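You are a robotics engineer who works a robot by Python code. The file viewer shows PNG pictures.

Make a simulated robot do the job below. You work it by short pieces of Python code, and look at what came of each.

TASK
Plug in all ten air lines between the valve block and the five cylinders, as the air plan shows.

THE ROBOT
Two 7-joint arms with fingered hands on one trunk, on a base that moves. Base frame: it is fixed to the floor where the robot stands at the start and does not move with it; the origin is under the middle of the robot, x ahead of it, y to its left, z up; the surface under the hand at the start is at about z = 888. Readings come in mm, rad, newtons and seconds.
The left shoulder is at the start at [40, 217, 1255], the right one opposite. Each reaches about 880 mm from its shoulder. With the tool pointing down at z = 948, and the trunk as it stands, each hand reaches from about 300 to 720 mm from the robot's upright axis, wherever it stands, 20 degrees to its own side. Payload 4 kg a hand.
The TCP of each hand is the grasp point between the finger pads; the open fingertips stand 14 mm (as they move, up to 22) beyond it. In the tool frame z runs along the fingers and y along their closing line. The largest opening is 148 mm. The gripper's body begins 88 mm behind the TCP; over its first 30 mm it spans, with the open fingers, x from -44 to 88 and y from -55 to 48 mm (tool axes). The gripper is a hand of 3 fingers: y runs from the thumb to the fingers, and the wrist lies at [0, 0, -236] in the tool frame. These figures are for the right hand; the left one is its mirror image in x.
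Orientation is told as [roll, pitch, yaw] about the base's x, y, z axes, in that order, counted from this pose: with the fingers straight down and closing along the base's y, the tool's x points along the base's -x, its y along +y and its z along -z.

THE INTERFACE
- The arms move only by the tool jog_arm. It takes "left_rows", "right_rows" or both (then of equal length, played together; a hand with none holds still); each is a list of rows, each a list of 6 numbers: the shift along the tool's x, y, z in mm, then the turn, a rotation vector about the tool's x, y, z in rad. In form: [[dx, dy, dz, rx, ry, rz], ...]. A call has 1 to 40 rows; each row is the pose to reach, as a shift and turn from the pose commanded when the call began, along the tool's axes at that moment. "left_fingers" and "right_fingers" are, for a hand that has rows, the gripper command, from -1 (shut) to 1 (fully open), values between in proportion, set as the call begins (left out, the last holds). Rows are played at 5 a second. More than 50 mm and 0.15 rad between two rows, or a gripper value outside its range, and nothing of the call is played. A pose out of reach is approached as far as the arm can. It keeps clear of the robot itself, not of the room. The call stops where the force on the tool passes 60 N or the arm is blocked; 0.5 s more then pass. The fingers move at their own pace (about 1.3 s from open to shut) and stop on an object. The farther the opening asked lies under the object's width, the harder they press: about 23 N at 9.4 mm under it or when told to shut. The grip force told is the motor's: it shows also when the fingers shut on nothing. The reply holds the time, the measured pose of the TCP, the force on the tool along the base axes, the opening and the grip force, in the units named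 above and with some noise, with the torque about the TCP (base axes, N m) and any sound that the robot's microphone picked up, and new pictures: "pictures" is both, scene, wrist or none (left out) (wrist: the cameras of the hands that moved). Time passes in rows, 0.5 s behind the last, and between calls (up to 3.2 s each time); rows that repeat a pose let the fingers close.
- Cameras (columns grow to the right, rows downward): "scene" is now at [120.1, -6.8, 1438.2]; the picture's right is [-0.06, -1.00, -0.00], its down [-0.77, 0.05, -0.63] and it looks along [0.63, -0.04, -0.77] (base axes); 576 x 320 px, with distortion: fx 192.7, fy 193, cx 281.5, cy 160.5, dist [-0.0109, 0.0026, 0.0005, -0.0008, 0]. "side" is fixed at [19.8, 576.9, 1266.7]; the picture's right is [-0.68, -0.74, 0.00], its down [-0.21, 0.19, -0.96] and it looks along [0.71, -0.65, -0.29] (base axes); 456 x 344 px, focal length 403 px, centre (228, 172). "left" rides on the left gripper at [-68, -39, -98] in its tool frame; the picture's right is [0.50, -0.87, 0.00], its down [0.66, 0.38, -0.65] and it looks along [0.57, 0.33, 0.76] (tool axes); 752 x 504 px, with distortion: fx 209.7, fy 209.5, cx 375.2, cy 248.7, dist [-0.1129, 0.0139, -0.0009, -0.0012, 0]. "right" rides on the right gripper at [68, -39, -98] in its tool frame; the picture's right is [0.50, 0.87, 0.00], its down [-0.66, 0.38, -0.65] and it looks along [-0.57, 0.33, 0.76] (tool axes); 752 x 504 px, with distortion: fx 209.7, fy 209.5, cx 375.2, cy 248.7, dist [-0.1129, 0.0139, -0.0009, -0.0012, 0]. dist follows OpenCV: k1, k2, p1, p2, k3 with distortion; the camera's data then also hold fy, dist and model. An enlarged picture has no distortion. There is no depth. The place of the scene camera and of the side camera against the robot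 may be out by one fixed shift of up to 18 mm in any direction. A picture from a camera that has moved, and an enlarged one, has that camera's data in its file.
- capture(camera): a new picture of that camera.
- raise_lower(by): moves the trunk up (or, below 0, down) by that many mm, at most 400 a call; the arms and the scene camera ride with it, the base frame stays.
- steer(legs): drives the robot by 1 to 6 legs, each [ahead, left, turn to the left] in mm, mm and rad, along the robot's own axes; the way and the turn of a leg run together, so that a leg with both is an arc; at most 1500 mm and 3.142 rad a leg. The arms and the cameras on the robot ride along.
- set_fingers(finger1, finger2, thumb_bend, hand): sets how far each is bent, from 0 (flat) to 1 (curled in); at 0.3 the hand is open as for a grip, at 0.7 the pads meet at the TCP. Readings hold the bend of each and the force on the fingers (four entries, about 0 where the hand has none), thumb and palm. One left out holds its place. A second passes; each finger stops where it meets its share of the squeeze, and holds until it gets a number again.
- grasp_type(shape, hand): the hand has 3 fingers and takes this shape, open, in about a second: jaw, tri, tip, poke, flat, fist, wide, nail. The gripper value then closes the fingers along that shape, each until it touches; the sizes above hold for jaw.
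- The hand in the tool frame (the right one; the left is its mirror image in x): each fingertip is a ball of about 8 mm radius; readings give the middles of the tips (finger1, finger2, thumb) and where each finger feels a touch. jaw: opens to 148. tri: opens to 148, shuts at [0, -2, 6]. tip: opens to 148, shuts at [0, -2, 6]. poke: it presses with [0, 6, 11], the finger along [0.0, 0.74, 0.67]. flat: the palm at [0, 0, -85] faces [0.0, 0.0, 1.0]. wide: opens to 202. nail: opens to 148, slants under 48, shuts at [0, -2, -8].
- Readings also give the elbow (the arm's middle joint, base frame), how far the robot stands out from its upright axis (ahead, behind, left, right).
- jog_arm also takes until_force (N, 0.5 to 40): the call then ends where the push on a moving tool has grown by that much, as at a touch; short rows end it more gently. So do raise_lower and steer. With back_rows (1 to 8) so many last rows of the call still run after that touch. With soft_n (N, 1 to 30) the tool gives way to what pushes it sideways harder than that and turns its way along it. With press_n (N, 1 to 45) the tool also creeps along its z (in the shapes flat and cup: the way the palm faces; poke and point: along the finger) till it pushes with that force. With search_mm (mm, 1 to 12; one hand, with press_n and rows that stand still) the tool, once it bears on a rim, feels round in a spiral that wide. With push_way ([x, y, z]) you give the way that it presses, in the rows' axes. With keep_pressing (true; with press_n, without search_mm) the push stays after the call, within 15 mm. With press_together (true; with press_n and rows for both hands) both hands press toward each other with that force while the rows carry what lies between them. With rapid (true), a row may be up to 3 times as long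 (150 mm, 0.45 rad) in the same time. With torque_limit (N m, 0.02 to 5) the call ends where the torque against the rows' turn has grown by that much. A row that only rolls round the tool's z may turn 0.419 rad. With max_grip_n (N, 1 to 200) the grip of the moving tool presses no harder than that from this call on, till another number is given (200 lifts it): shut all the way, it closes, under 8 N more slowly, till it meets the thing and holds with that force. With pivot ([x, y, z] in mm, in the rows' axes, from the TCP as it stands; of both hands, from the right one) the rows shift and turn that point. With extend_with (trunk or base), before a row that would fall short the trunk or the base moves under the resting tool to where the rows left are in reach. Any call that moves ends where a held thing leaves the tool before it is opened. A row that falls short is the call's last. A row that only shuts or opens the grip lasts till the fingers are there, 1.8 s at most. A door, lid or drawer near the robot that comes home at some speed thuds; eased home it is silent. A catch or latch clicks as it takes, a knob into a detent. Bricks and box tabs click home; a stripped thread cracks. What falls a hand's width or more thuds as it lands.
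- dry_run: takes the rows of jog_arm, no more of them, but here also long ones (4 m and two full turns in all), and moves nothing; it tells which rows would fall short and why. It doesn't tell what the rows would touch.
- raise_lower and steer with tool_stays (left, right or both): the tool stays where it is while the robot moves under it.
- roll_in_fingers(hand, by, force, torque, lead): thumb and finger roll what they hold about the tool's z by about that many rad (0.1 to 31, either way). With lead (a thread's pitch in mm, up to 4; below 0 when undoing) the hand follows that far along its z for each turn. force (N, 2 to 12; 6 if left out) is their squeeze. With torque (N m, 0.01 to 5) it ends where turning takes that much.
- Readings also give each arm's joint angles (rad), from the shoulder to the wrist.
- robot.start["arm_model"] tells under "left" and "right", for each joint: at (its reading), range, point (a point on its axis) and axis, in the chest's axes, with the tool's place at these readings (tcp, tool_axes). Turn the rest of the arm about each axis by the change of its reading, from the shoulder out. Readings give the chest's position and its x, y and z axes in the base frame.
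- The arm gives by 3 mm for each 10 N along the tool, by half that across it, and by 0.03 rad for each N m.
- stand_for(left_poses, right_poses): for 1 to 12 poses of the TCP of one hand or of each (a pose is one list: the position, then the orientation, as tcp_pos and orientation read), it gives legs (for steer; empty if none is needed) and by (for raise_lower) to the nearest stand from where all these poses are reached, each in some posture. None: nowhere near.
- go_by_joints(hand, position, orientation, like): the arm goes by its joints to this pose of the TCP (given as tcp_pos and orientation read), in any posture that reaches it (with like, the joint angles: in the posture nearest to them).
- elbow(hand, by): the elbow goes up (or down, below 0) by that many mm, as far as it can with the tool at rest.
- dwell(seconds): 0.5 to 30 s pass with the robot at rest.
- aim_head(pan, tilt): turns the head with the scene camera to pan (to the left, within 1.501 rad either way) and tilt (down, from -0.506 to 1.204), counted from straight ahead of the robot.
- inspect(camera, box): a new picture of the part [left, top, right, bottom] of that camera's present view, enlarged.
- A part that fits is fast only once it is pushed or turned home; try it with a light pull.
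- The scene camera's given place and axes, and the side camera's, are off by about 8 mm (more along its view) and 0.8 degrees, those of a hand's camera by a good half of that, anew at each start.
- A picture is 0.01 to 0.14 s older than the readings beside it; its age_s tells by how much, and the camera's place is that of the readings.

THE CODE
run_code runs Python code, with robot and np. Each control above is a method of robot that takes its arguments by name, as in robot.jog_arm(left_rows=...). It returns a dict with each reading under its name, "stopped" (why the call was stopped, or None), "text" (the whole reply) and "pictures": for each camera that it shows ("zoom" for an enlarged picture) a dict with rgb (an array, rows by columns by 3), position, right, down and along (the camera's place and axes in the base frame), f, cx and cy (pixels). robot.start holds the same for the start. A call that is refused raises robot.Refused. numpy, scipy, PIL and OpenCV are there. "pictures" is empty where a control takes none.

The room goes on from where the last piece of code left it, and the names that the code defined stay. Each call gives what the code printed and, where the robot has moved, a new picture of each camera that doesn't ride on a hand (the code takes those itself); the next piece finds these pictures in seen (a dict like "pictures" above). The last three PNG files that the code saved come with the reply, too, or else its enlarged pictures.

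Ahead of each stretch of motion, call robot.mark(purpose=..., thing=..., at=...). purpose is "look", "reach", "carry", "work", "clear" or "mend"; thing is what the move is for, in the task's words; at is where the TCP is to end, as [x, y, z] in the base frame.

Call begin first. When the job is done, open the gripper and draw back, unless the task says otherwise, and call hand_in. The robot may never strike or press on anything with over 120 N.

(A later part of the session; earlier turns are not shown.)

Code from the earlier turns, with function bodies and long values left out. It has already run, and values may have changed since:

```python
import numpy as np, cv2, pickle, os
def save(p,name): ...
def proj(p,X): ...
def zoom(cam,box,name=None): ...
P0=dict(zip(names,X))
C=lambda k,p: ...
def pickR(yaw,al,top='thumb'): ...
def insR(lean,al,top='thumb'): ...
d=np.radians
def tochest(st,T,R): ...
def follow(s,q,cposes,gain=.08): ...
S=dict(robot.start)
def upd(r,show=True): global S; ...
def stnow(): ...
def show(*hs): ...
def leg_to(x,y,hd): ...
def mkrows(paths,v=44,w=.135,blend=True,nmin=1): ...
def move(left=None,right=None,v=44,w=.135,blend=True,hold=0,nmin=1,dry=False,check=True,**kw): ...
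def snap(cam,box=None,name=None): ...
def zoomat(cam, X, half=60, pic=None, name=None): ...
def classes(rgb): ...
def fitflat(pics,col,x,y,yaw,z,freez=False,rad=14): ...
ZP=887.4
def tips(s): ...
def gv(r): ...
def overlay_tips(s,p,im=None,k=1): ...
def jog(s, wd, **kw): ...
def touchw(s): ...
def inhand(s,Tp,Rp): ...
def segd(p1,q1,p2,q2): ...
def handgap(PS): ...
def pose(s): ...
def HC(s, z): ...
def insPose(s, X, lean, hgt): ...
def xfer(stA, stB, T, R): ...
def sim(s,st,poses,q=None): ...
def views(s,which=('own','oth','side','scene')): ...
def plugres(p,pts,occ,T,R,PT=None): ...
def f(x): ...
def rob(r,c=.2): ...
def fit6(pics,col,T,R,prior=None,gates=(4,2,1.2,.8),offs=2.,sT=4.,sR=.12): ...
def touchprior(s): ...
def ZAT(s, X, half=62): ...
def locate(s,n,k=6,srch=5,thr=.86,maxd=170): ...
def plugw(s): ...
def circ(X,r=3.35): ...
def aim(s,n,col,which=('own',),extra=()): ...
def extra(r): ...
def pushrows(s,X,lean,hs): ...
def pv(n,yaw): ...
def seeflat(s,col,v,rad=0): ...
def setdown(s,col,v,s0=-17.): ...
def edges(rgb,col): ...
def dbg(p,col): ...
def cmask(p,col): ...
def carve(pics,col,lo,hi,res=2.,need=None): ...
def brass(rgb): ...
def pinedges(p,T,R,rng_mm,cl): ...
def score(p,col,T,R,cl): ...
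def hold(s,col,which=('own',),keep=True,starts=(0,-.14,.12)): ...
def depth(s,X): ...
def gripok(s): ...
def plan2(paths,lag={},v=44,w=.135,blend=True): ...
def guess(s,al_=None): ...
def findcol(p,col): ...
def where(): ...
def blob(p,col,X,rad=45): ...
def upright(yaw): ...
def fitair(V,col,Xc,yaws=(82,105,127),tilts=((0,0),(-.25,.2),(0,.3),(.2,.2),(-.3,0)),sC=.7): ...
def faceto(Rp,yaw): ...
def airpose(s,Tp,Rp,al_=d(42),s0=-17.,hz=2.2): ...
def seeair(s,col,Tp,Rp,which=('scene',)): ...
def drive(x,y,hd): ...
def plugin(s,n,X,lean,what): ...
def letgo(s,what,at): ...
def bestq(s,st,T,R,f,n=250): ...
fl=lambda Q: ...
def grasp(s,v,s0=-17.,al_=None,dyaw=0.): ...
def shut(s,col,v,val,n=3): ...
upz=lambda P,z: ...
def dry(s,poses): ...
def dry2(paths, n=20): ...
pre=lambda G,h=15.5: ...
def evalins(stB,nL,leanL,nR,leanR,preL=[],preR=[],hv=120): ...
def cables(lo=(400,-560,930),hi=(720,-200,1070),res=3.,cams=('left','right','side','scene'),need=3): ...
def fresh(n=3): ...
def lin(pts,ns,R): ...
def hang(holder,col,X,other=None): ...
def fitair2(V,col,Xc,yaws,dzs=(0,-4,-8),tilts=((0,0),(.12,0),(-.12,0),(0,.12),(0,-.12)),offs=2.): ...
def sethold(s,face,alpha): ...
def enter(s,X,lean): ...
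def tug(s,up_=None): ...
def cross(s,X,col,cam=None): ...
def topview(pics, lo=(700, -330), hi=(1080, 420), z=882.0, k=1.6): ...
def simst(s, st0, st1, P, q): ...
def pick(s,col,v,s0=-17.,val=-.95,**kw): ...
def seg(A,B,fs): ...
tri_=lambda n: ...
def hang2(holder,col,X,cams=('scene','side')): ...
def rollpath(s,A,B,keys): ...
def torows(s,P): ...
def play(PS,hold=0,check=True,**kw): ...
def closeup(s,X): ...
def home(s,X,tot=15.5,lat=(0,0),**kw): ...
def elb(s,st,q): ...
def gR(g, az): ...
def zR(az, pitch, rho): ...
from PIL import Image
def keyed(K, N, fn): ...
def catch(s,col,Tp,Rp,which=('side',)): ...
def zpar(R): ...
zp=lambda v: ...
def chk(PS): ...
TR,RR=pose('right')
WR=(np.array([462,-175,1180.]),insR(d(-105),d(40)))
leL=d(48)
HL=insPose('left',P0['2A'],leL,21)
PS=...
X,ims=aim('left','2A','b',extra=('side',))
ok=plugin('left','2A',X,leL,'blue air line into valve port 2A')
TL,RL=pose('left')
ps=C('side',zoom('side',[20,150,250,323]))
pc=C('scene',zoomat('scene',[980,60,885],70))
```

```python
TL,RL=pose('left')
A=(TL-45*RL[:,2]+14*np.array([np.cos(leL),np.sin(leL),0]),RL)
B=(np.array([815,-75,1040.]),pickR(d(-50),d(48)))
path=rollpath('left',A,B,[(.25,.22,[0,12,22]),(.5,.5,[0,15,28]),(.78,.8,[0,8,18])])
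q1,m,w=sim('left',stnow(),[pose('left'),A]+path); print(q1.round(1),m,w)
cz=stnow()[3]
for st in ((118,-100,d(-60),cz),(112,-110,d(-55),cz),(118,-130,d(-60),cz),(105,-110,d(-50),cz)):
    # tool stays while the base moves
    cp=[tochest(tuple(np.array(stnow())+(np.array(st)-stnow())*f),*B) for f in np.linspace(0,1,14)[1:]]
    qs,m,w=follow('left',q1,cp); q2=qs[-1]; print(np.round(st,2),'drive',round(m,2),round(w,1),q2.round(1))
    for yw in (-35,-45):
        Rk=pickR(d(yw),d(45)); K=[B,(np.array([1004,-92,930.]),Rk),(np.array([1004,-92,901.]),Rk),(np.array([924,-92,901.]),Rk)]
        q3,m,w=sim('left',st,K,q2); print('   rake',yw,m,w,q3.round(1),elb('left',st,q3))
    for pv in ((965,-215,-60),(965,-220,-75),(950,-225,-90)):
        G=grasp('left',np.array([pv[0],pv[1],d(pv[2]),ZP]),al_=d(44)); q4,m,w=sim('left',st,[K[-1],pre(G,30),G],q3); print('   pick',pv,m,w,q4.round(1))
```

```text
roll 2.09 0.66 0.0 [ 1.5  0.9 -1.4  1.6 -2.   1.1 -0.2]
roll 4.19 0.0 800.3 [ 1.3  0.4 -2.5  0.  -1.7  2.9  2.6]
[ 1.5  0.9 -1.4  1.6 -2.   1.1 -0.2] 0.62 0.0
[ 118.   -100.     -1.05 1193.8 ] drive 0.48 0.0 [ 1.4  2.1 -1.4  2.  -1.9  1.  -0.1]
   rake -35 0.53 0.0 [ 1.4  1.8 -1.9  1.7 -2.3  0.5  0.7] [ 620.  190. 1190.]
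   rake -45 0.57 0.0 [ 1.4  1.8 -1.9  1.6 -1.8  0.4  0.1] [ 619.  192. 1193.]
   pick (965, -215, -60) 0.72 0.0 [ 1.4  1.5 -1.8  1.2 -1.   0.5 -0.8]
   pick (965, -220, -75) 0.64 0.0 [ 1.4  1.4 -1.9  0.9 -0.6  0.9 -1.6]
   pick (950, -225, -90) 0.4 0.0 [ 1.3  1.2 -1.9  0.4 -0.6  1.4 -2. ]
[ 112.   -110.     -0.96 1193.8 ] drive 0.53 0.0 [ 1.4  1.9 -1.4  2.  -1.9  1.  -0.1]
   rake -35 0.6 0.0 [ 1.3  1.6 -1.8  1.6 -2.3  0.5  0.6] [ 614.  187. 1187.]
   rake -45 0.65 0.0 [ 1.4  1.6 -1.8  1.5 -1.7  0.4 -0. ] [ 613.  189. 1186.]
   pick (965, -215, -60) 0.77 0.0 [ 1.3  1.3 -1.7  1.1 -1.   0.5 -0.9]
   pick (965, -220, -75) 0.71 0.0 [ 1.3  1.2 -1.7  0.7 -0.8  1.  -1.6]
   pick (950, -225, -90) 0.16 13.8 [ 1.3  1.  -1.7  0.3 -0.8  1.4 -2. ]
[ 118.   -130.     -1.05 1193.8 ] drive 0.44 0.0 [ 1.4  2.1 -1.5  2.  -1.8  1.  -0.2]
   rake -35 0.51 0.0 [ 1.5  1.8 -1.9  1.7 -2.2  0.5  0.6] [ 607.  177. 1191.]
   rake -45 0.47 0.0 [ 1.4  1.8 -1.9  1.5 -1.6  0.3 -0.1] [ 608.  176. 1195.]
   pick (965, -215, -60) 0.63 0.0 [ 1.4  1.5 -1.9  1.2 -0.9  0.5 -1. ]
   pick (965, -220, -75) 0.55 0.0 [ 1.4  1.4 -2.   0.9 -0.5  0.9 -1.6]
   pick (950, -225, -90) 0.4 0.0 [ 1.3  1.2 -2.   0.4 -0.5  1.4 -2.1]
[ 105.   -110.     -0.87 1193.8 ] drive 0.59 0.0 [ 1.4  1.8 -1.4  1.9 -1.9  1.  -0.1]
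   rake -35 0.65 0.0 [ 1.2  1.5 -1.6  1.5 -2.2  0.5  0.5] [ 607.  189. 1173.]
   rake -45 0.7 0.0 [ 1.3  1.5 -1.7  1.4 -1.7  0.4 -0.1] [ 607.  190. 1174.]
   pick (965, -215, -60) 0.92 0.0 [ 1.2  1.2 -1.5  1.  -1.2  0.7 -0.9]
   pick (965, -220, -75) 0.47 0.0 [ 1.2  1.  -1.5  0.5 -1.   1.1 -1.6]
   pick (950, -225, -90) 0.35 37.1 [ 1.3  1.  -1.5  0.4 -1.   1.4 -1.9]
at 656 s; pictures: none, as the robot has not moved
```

```python
robot.mark(purpose='reach',thing='orange air line at the wall',at=[1004.,-92.,901.])
PS=plan2({'left':[A]+path}); r=play(PS,left_fingers=gv(24)); print(S['left_ft_force'])
lg=leg_to(118,-100,d(-60)); print(lg)
r=upd(robot.steer(legs=[lg],tool_stays='left')); show(); print(S['right_elbow'],S['left_elbow'])
save(np.vstack([snap('left')['rgb'],snap('right')['rgb']]),'b.png')
```

```text
[-0.4, -0.2, 1.1]
[12.373224179144403, 16.447795703944006, -0.6821975511965976]
left T [ 814.1  -72.  1039.8] F [0.6, -0.7, -0.1] tq [-0.01, 0.01, 0.01] w 30.1 gf 0.0 q [ 1.39  2.08 -1.42  2.05 -1.89  0.94 -0.04]
   tips [[-21.2, 11.7, 5.4], [21.8, 11.7, 5.5], [-0.3, -24.1, 5.3]] ff [0.1, 0.1, 0.0, 0.0, 0.1, 0.0] bend [0.61, 0.61, 0.62] []
right T [ 355.5 -382.5 1182.9] F [0.9, 0.2, 0.7] tq [0.0, 0.03, 0.01] w 7.0 gf 0.1 q [ 2.02  0.5  -1.55  2.02  2.43 -1.07  0.12]
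   tips [[16.6, 9.4, 6.6], [-17.3, 8.6, 5.8], [0.4, -4.3, 2.5]] ff [0.1, 0.0, 0.1, 0.1, 0.0, 0.1] bend [0.64, 0.64, 0.69] []
t 666.5 base [117.4, -97.1, -1.045] 1195.7
[-28.1, -574.1, 1340.2] [539.2, 271.2, 1225.8]
at 666 s; pictures: scene, side, b.png
```

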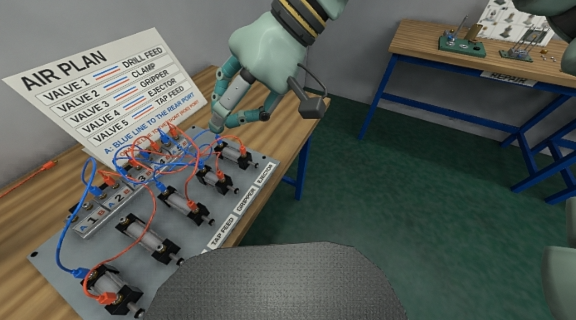

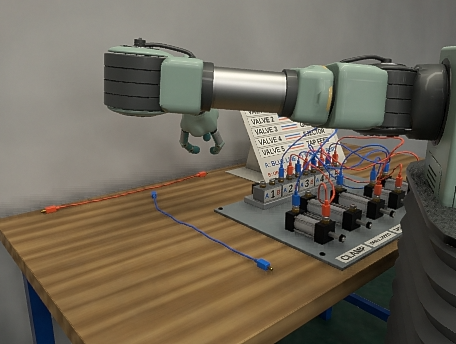

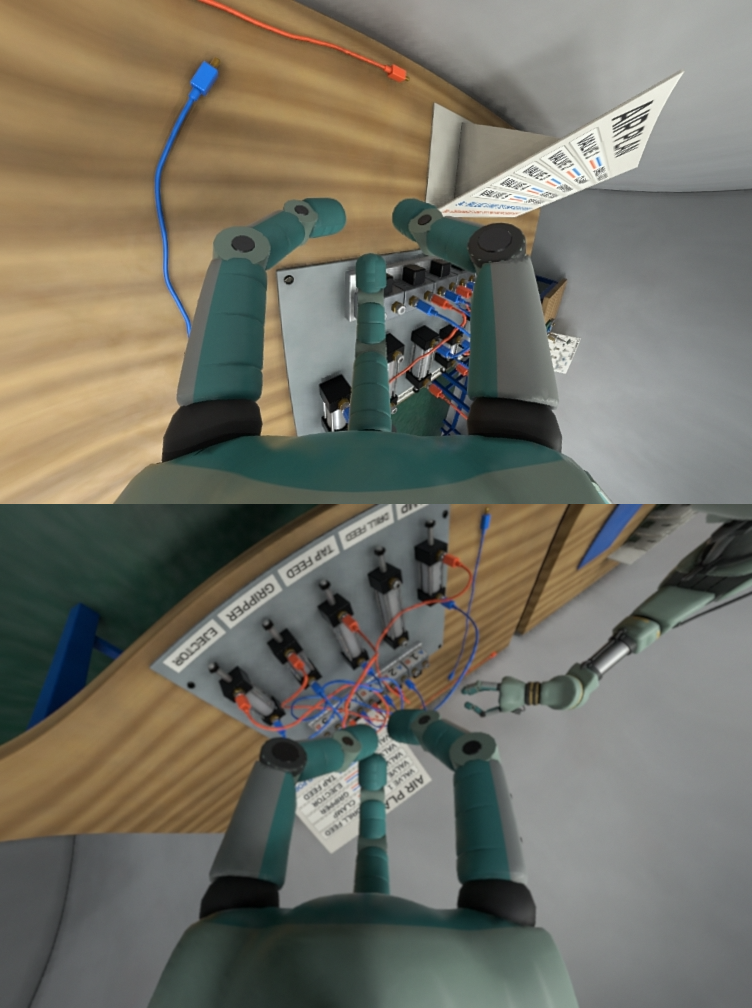

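```python
pz=HC('left',zoom('left',[160,0,460,200])); 
save(topview([pz],lo=(880,-280),hi=(1080,80),k=3),'a.png'); save(pz,'b.png')
v8,e,k=fitflat([pz],'o',1009,-228,d(-92),ZP); print(v8,np.degrees(v8[2]),e,k)
v5,e,k=fitflat([pz],'b',954,0,d(-35),ZP); print(v5,np.degrees(v5[2]),e,k)
def cablexy(p,col,ys,x0,x1):
    m=classes(p['rgb'])[col]; out=[]
    for y in ys:
        xs=np.arange(x0,x1,.5); uv=np.round(proj(p,np.c_[xs,np.full(len(xs),y),np.full(len(xs),882.)])).astype(int); Hh,W=m.shape
        ok=(uv[:,0]>=0)&(uv[:,1]>=0)&(uv[:,0]<W)&(uv[:,1]<Hh); w=np.zeros(len(xs)); w[ok]=m[uv[ok,1],uv[ok,0]]>0
        out.append((y,round(float((xs*w).sum()/w.sum()),1) if w.sum() else None))
    return out
print(cablexy(pz,'o',range(-160,0,20),960,1050))
```

```text
[1009.42 -231.69   -1.61  885.84] -92.01083323152305 0.23268093366052006 111
[955.52  -0.62  -0.53 885.84] -30.091616348133 0.22008033237293634 207
[(-160, 1013.5), (-140, 1013.8), (-120, 1013.8), (-100, 1011.8), (-80, 1009.0), (-60, 1009.5), (-40, 1011.0), (-20, 1013.8)]
at 666 s; pictures: a.png, b.png
```

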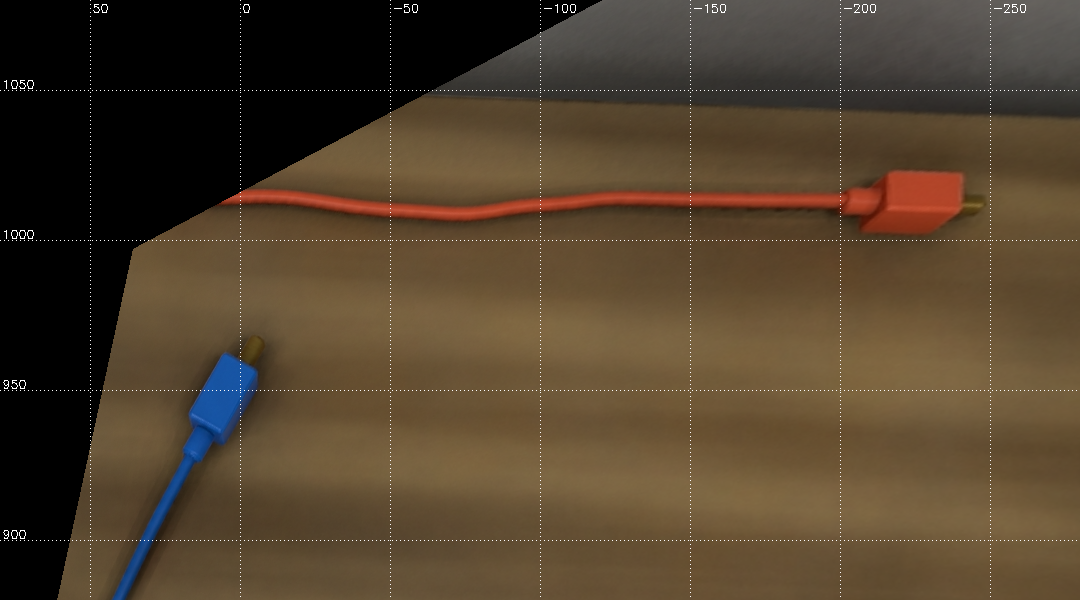

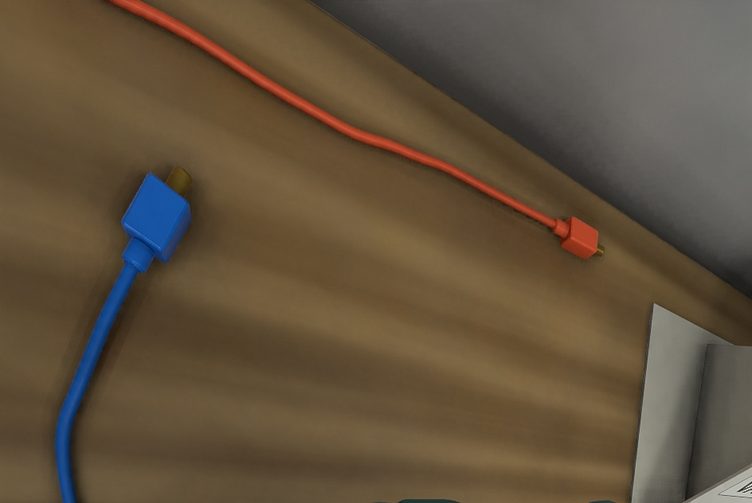

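```python
Rk=pickR(d(-42),d(45)); tf=np.array(S['left_fingertips']); tw=tf@Rk.T; print(tw)
far=int(np.argmax(tw[:2,0])); Tk=np.array([1025,-84,888.2])-tw[far]; print(far,Tk,Tk+tw)
robot.mark(purpose='reach',thing='orange air line at the wall',at=[float(x) for x in Tk])
r=move(left=[(Tk+[-30,5,55],Rk),(Tk+[0,0,12],Rk)],v=36,hold=1); print(tips('left').round(1),S['left_ft_force'])
pz=HC('left',zoom('left',[240,140,480,300])); save(pz,'a.png')
print(cablexy(pz,'o',range(-160,-40,15),980,1040))
```

```text
[[ 10.88  18.74 -12.09]
 [-17.85 -13.27 -12.16]
 [ 15.65 -13.69  13.29]]
0 [1014.12 -102.74  900.29] [[1025.    -84.    888.2 ]
 [ 996.28 -116.    888.13]
 [1029.77 -116.42  913.59]]
[[1026.7  -86.7  901.4]
 [ 997.9 -118.7  901.3]
 [1031.4 -119.3  926.7]] [-0.4, 0.2, -0.4]
[(-160, 1011.5), (-145, 1012.5), (-130, 1013.8), (-115, 1013.0), (-100, 1012.0), (-85, 1010.2), (-70, None), (-55, None)]
at 670 s; pictures: scene, side, a.png
```

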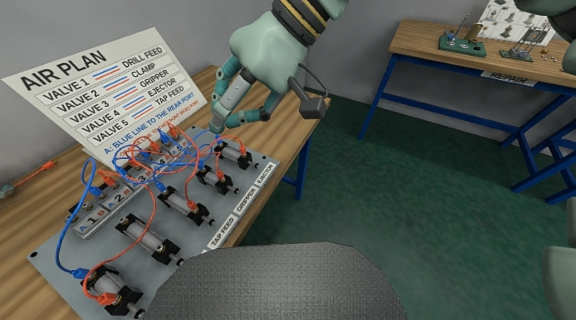

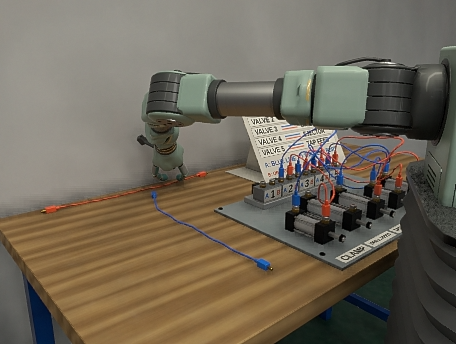

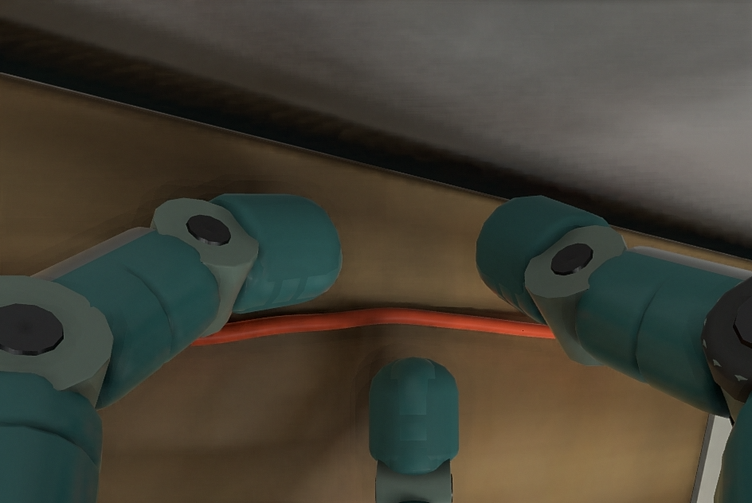

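```python
tz=tips('left')[:2,2].mean(); dz=888.9-tz
robot.mark(purpose='work',thing='orange air line, drawn nearer with a fingertip',at=[float(Tk[0]-82),float(Tk[1]),float(Tk[2])])
r=jog('left',[[0,0,dz*.5],[0,0,dz*.9],[-2,0,dz]]+[[-x,0,dz] for x in (8,18,30,43,56,68,77,82,82)]); show('left')
pz=HC('left',zoom('left',[240,60,600,300])); save(pz,'a.png'); ps=C('side',zoom('side',[90,130,250,250]))
save(np.vstack([topview([pz],lo=(860,-280),hi=(1060,80),k=2.5),topview([ps],lo=(860,-280),hi=(1060,80),k=2.5)]),'b.png')
```

```text
left T [ 931.5 -102.6  900.8] F [0.9, 0.6, 3.7] tq [0.03, -0.02, 0.01] w 31.9 gf 0.0 q [ 1.26  1.74 -1.74  1.6  -2.    0.39  0.36]
   tips [[-21.5, 12.3, 5.5], [20.1, 12.3, 6.0], [-0.3, -24.1, 5.3]] ff [1.9, 1.4, 0.1, 0.0, 0.0, 0.0] bend [0.61, 0.62, 0.62] [('left_touch', [[-17.6, 15.9, 15.1], [17.0, 15.4, 14.2], None])]
t 672.2 base [117.5, -97.1, -1.045] 1190.4
at 672 s; pictures: scene, side, a.png, b.png
```

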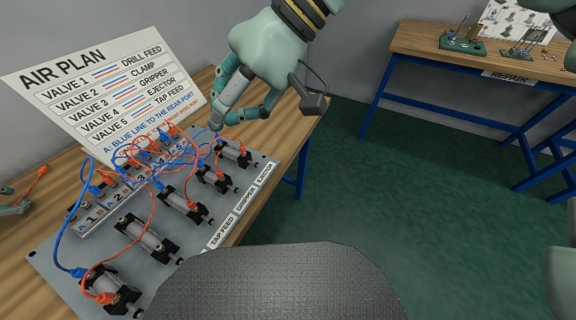

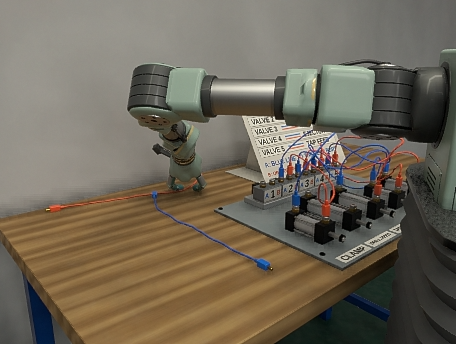

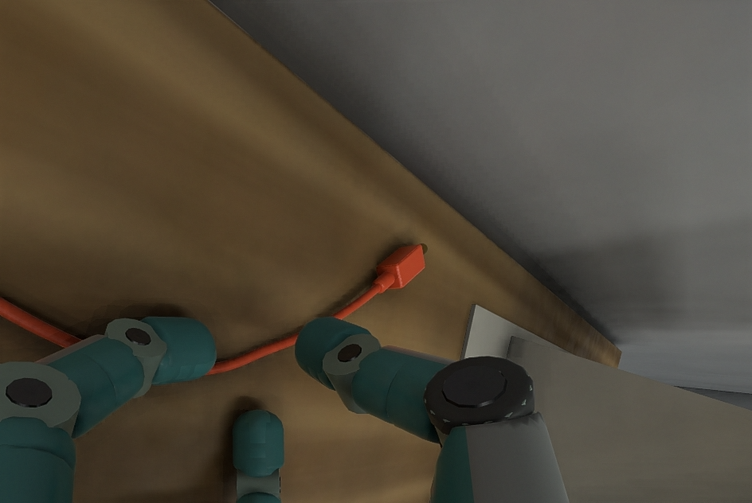

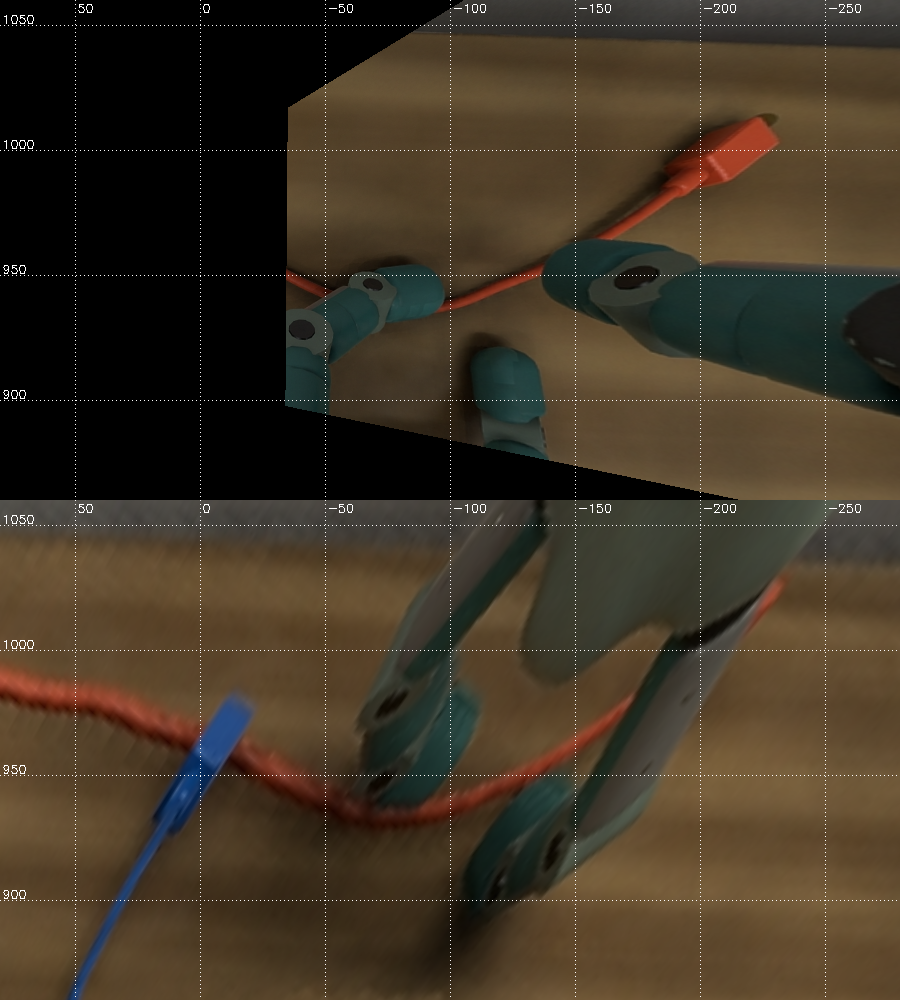

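```python
v8,e,k=fitflat([pz],'o',1003,-218,d(-56),ZP); print(v8,np.degrees(v8[2]),e,k)
G=grasp('left',v8); TL,RL=pose('left')
pth=[(TL+[3,0,22],RL),(G[0]+[-14,22,28],G[1]),pre(G,15.5)]
print(sim('left',stnow(),[pose('left')]+pth+[G]))
for nm,pt in (('cam',[-68,-39,-98]),('F1 knuckle',[-56,32,-35])): print(nm,G[0]+G[1]@pt)
robot.mark(purpose='reach',thing='orange air line, right plug',at=[float(x) for x in G[0]])
r=move(left=pth,v=30,hold=1,left_fingers=gv(19.5)); show('left')
v,im=seeflat('left','o',v8,rad=12); save(im,'a.png'); save(snap('left'),'b.png')
```

```text
[1003.45 -210.5    -0.91  885.84] -51.96178260181771 0.11079021749877287 117
(array([ 1.22,  1.41, -1.65,  1.11, -1.12,  0.43, -0.62]), np.float64(0.83), np.float64(0.0))
cam [1018.07 -118.84  991.36]
F1 knuckle [1008.2  -125.69  896.44]
left T [ 992.1 -198.3  911.1] F [-0.5, -0.5, 0.5] tq [0.0, -0.06, -0.04] w 22.5 gf 0.1 q [ 1.25  1.45 -1.64  1.18 -1.23  0.43 -0.52]
   tips [[-16.8, 10.5, 5.7], [17.3, 9.8, 6.2], [0.0, -18.8, 6.5]] ff [0.1, 0.0, 0.0, 0.0, 0.0, 0.1] bend [0.64, 0.64, 0.64] []
t 673.9 base [117.4, -97.1, -1.045] 1195.1
plug [1001.   -218.71] yaw -59.4 rms 0.18 372 shift [-2.45 -8.22] -7.4
at 674 s; pictures: scene, side, a.png, b.png
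```

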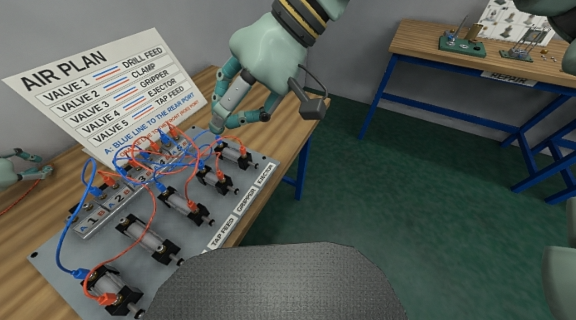

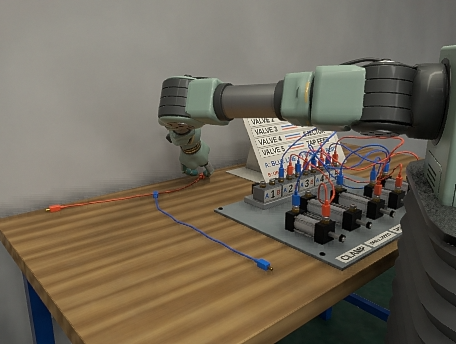

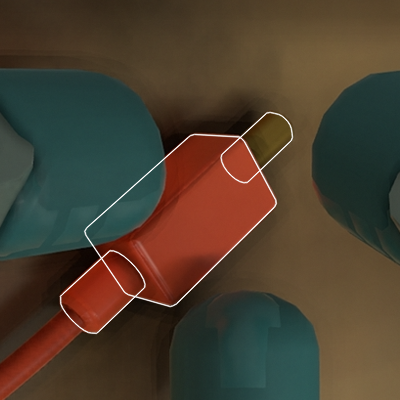

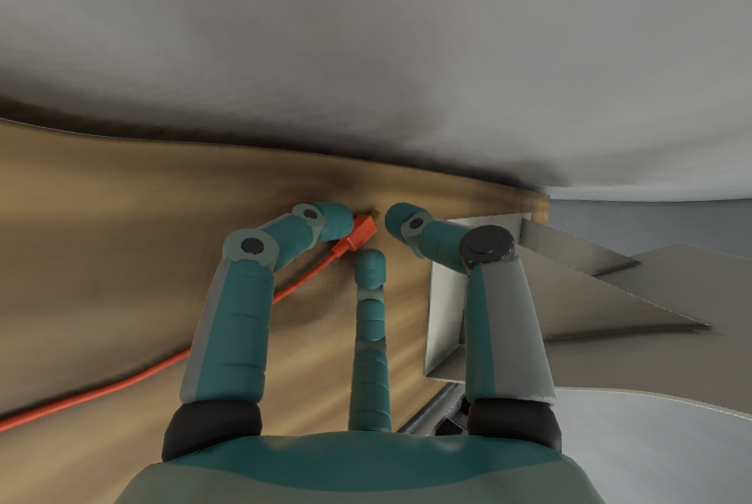

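```python
ok,v,ims=pick('left','o',v,-17,-.95); print(ok,gripok('left') if ok else None); save(np.hstack(ims),'a.png')
ps=C('side',zoomat('side',[955,0,886],30)); save(ps,'b.png')
```

```text
plug [ 999.8  -221.72] yaw -62.1 rms 0.12 456 shift [-1.2  -3.01] -2.7
F [-0.8, 0.2, 4.9] ff [2.1, 2.8, 0.0, 0.1, 0.0, 0.1] tips mid in plug frame [-18.81   0.58   3.47] z 897.9519066854377
shut ff [15.9, 16.5, 0.0, 0.0, 11.4, 0.1] bend [0.69, 0.69, 0.68] w 12.5 F [-0.6, -0.4, 1.2]
left scores [15.7, 14.3, 15.9] rms 0.10 alpha 38.6 face [ 1.32 -5.41 20.47] change [ 0.57 -0.91  0.87] 2.8 deg touches [[-18.1, 6.3, 3.2], [-17.3, -6.5, 3.9], [-11.9, 1.7, 6.4]]
True True
at 677 s; pictures: scene, side, a.png, b.png
```

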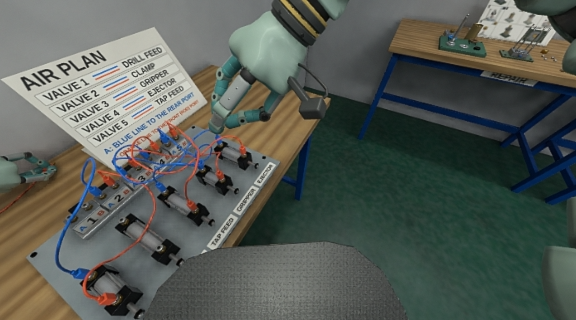

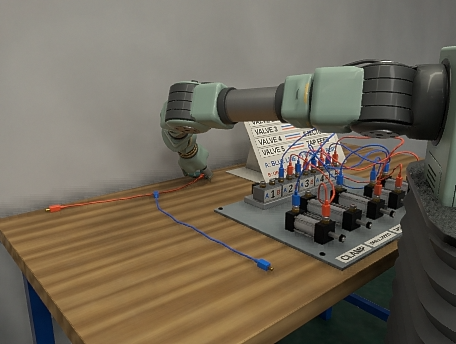

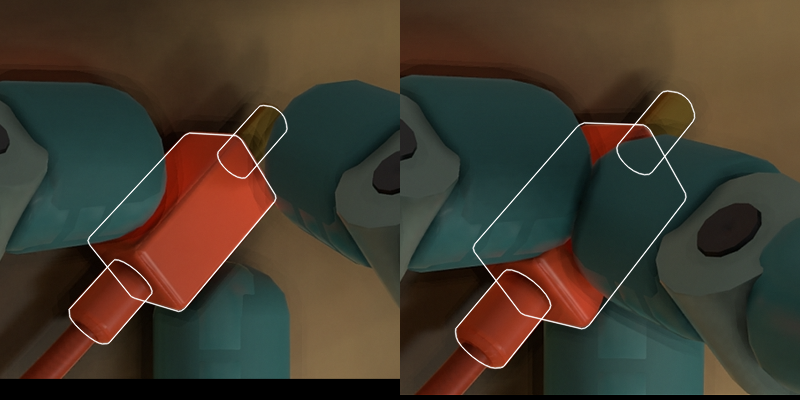

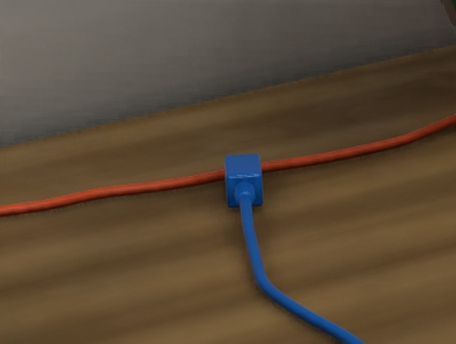

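```python
TL,RL=pose('left'); hp=np.array([552,-8,1468.]); Rh_=pickR(d(-98),d(30))
pl_=[(TL+[-3,8,40],RL),(np.array([972,-115,1090.]),pickR(d(-62),d(40))),(np.array([905,25,1275.]),pickR(d(-68),d(34))),(np.array([760,70,1425.]),pickR(d(-82),d(30))),(hp,Rh_)]
for i in range(1,6):
    q,m,w=sim('left',stnow(),[pose('left')]+pl_[:i]); print(i,q.round(1),m,w,elb('left',stnow(),q))
print(simst('left',stnow(),(98,-104,-.365,stnow()[3]),(hp,Rh_),q))
P=mkrows({'left':pl_},v=38)[1]['left']; P=[(TL+[0,0,3],RL),(TL+[0,1,8],RL)]+P; print(len(P))
print(robot.dry_run(left_rows=torows('left',P))['text'][:400])
```

```text
1 [ 1.3  1.4 -1.7  1.  -1.   0.6 -0.9] 0.89 0.0 [ 671.   90. 1174.]
2 [ 1.6  1.7 -1.5  1.2 -1.5  1.2 -0.9] 0.89 0.0 [ 638.  164. 1199.]
3 [ 1.5  1.7 -0.5  1.  -2.1  2.1 -1.5] 0.72 0.0 [ 621.  190. 1224.]
4 [ 0.8  2.   0.1  0.9 -1.8  2.5 -1.7] 0.33 0.0 [ 552.  229. 1333.]
5 [ 0.9  2.   0.4  1.5 -1.4  2.3 -0.9] 0.33 0.0 [ 551.  241. 1312.]
(array([-0.27,  2.23,  0.85,  1.31, -0.68,  1.78, -1.39]), np.float64(0.34), np.float64(0.0))
28
every row is in reach
left fingertips at the last pose, as now bent (base frame): [[561.0, -11.0, 1463.0], [538.0, -8.0, 1462.0], [550.0, -12.0, 1472.0]]
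at 677 s; pictures: scene, side
```

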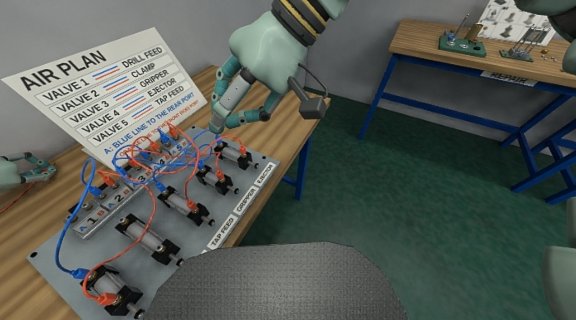

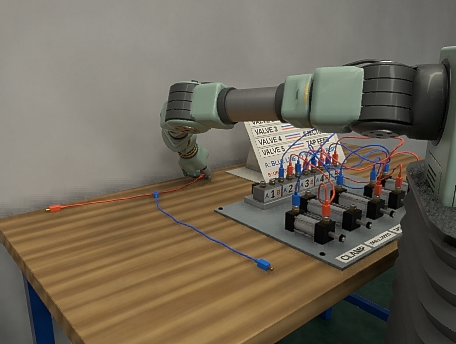

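```python
stH=(98,-104,-.365,stnow()[3])
for M in ((np.array([900,-40,1170.]),pickR(d(-62),d(40))),(np.array([890,-20,1220.]),pickR(d(-62),d(38))),(np.array([880,-60,1180.]),pickR(d(-66),d(42)))):
    pl_=[(TL+[-3,8,40],RL),(np.array([972,-130,1070.]),pickR(d(-62),d(40))),M]
    q,m,w=sim('left',stnow(),[pose('left')]+pl_); print(q.round(1),m,w)
    q2,m,w=simst('left',stnow(),stH,M,q); print('  drive',q2.round(1),m,w)
    q3,m,w=sim('left',stH,[M,(np.array([760,60,1390.]),pickR(d(-85),d(32))),(hp,Rh_)],q2); print('  up',q3.round(1),m,w)
```

```text
[ 1.6  1.9 -1.2  1.4 -1.7  1.5 -0.9] 0.69 0.0
  drive [ 1.7  0.7 -1.2  0.8 -1.7  1.5 -1.1] 0.74 0.0
  up [ 2.2  1.  -1.1  1.3 -1.4  2.1 -1.1] 0.27 0.2
[ 1.6  1.9 -1.   1.4 -1.8  1.7 -1. ] 0.69 0.0
  drive [ 1.7  0.7 -1.1  0.8 -1.9  1.6 -1.2] 0.74 0.0
  up [ 2.1  0.9 -0.9  1.3 -1.5  2.2 -1.1] 0.27 0.1
[ 1.6  1.8 -1.1  1.5 -1.7  1.6 -0.9] 0.72 0.0
  drive [ 1.7  0.7 -1.2  0.8 -1.8  1.6 -1.1] 0.78 0.0
  up [ 2.2  1.  -1.   1.3 -1.4  2.1 -1.1] 0.27 0.2
at 677 s; pictures: none, as the robot has not moved
```

```python
M=(np.array([890,-20,1220.]),pickR(d(-62),d(38)))
pl_=[(TL+[-3,8,40],RL),(np.array([975,-130,1070.]),pickR(d(-62),d(40))),M]
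P=mkrows({'left':pl_},v=36)[1]['left']; P=[(TL+[0,0,3],RL),(TL+[0,1,8],RL)]+P
robot.mark(purpose='carry',thing='orange air line, lifted so its other plug hangs',at=[550.,40.,1480.])
r=play({'left':P}); print(S['left_finger forces'],S['left_ft_force'])
if gripok('left'):
    r=upd(robot.steer(legs=[leg_to(97,-78,d(-21))],tool_stays='left')); show(); print(S['right_elbow'],S['left_elbow'])
Xc=np.array([610,-160,1030.])
pa=C('scene',zoomat('scene',Xc,75)); pb=C('side',zoomat('side',Xc,75)); pc=HC('right',snap('right')); pd_=HC('left',snap('left'))
save(pa,'a.png'); Image.fromarray(pb['rgb']).resize((912,688),Image.LANCZOS).save('b.png'); save(np.vstack([pc['rgb'],pd_['rgb']]),'c.png')
```

```text
[18.4, 18.9, 0.1, 0.0, 6.4, 0.0] [0.1, -0.7, 0.3]
left T [ 888.   -21.7 1219.7] F [-0.1, -0.2, 0.0] tq [0.0, 0.04, 0.0] w 11.1 gf 18.4 q [ 1.64  0.75 -1.    0.9  -1.9   1.57 -1.04]
   tips [[-11.1, 4.1, 3.8], [10.7, 4.5, 3.5], [-0.2, -5.5, 3.4]] ff [20.0, 20.0, 0.0, 0.1, 3.8, 0.1] bend [0.69, 0.69, 0.68] [('left_touch', [[-5.5, 3.6, 3.4], [7.5, 3.6, 5.3], [-0.2, -0.6, 5.9]])]
right T [ 461.3 -151.9 1183.2] F [0.1, 0.1, -0.2] tq [-0.02, 0.0, 0.01] w 7.0 gf 0.1 q [ 2.    0.5  -1.56  2.05  2.39 -1.05  0.13]
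   tips [[16.6, 9.4, 6.6], [-17.3, 8.6, 5.8], [0.4, -4.3, 2.5]] ff [0.1, 0.0, 0.0, 0.1, 0.0, 0.0] bend [0.64, 0.64, 0.69] []
t 687.3 base [96.7, -81.6, -0.373] 1206.1
[284.2, -541.8, 1349.5] [559.4, 224.2, 1246.9]
at 687 s; pictures: scene, side, a.png, b.png, c.png
```

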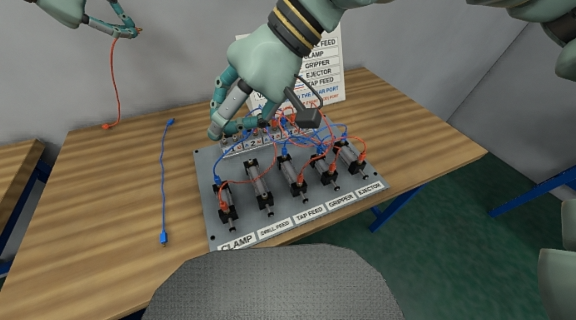

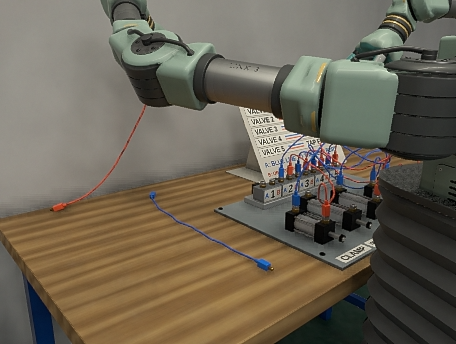

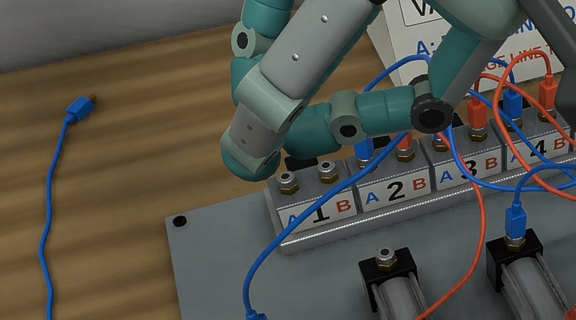

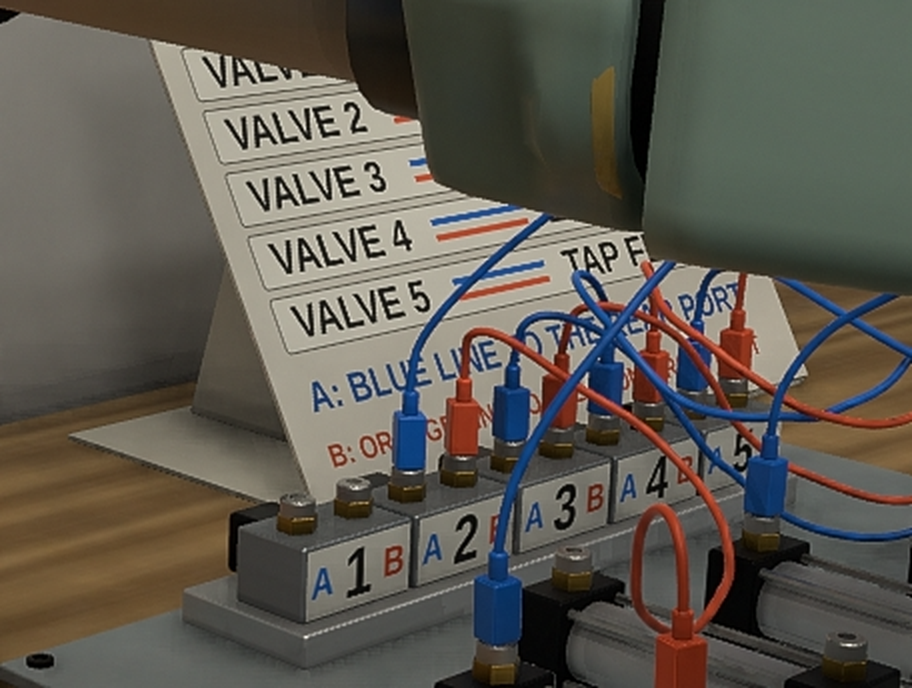

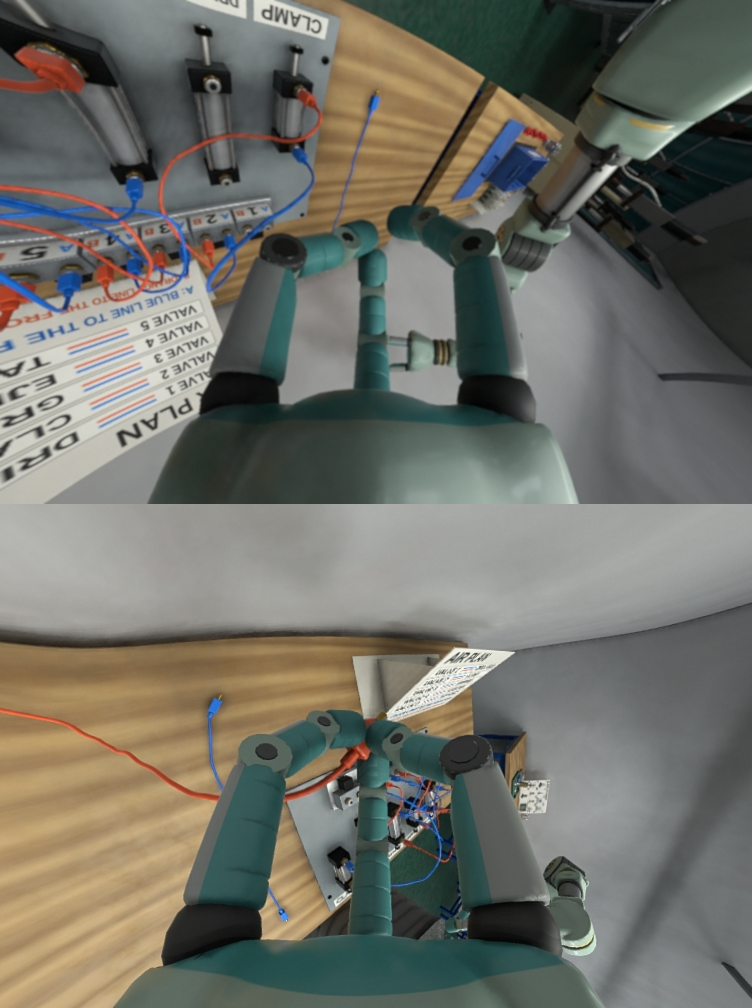

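```python
Xc=np.array([600,-190,1050.])
pc2=ZAT('right',Xc,110); pd2=ZAT('left',[560,-150,1040],90)
g=carve([pa,pb,pc2,pd2],'b',(500,-290,975),(710,-80,1170),res=3,need=3)
print(len(g))
k_=2.; lo=(480,-300,950); hi=(720,-60,1180)
im=np.full((int((hi[0]-lo[0])*k_),int((hi[1]-lo[1])*k_),3),235,np.uint8); im2=np.full((im.shape[0],int((hi[2]-lo[2])*k_),3),220,np.uint8)
for n in ('1A','1B','2A','2B','clampR','drillR'):
    u=(int((hi[1]-P0[n][1])*k_),int((hi[0]-P0[n][0])*k_)); cv2.circle(im,u,14,(90,90,90),1); cv2.putText(im,n,(u[0]-14,u[1]+28),0,.4,(0,0,0),1)
for X_ in g[np.argsort(g[:,2])]:
    t=(X_[2]-lo[2])/(hi[2]-lo[2]); c=(int(30+190*t),int(30+190*t),255)
    cv2.circle(im,(int((hi[1]-X_[1])*k_),int((hi[0]-X_[0])*k_)),3,c,-1); cv2.circle(im2,(int((X_[2]-lo[2])*k_),int((hi[0]-X_[0])*k_)),2,c,-1)
for z in (1000,1050,1100,1150): cv2.line(im2,(int((z-lo[2])*k_),0),(int((z-lo[2])*k_),1000),(0,0,0),1); cv2.putText(im2,str(z),(int((z-lo[2])*k_),12),0,.4,(0,0,0),1)
for y in (-100,-150,-200,-250): cv2.putText(im,str(y),(int((hi[1]-y)*k_)-16,12),0,.4,(0,0,0),1)
for x in (500,550,600,650,700): cv2.putText(im,str(x),(0,int((hi[0]-x)*k_)+4),0,.4,(0,0,0),1)
save(np.hstack([im,im2]),'a.png'); save(np.vstack([pc2['rgb'],pd2['rgb']]),'b.png')
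```

```text
4757
at 687 s; pictures: a.png, b.png
```

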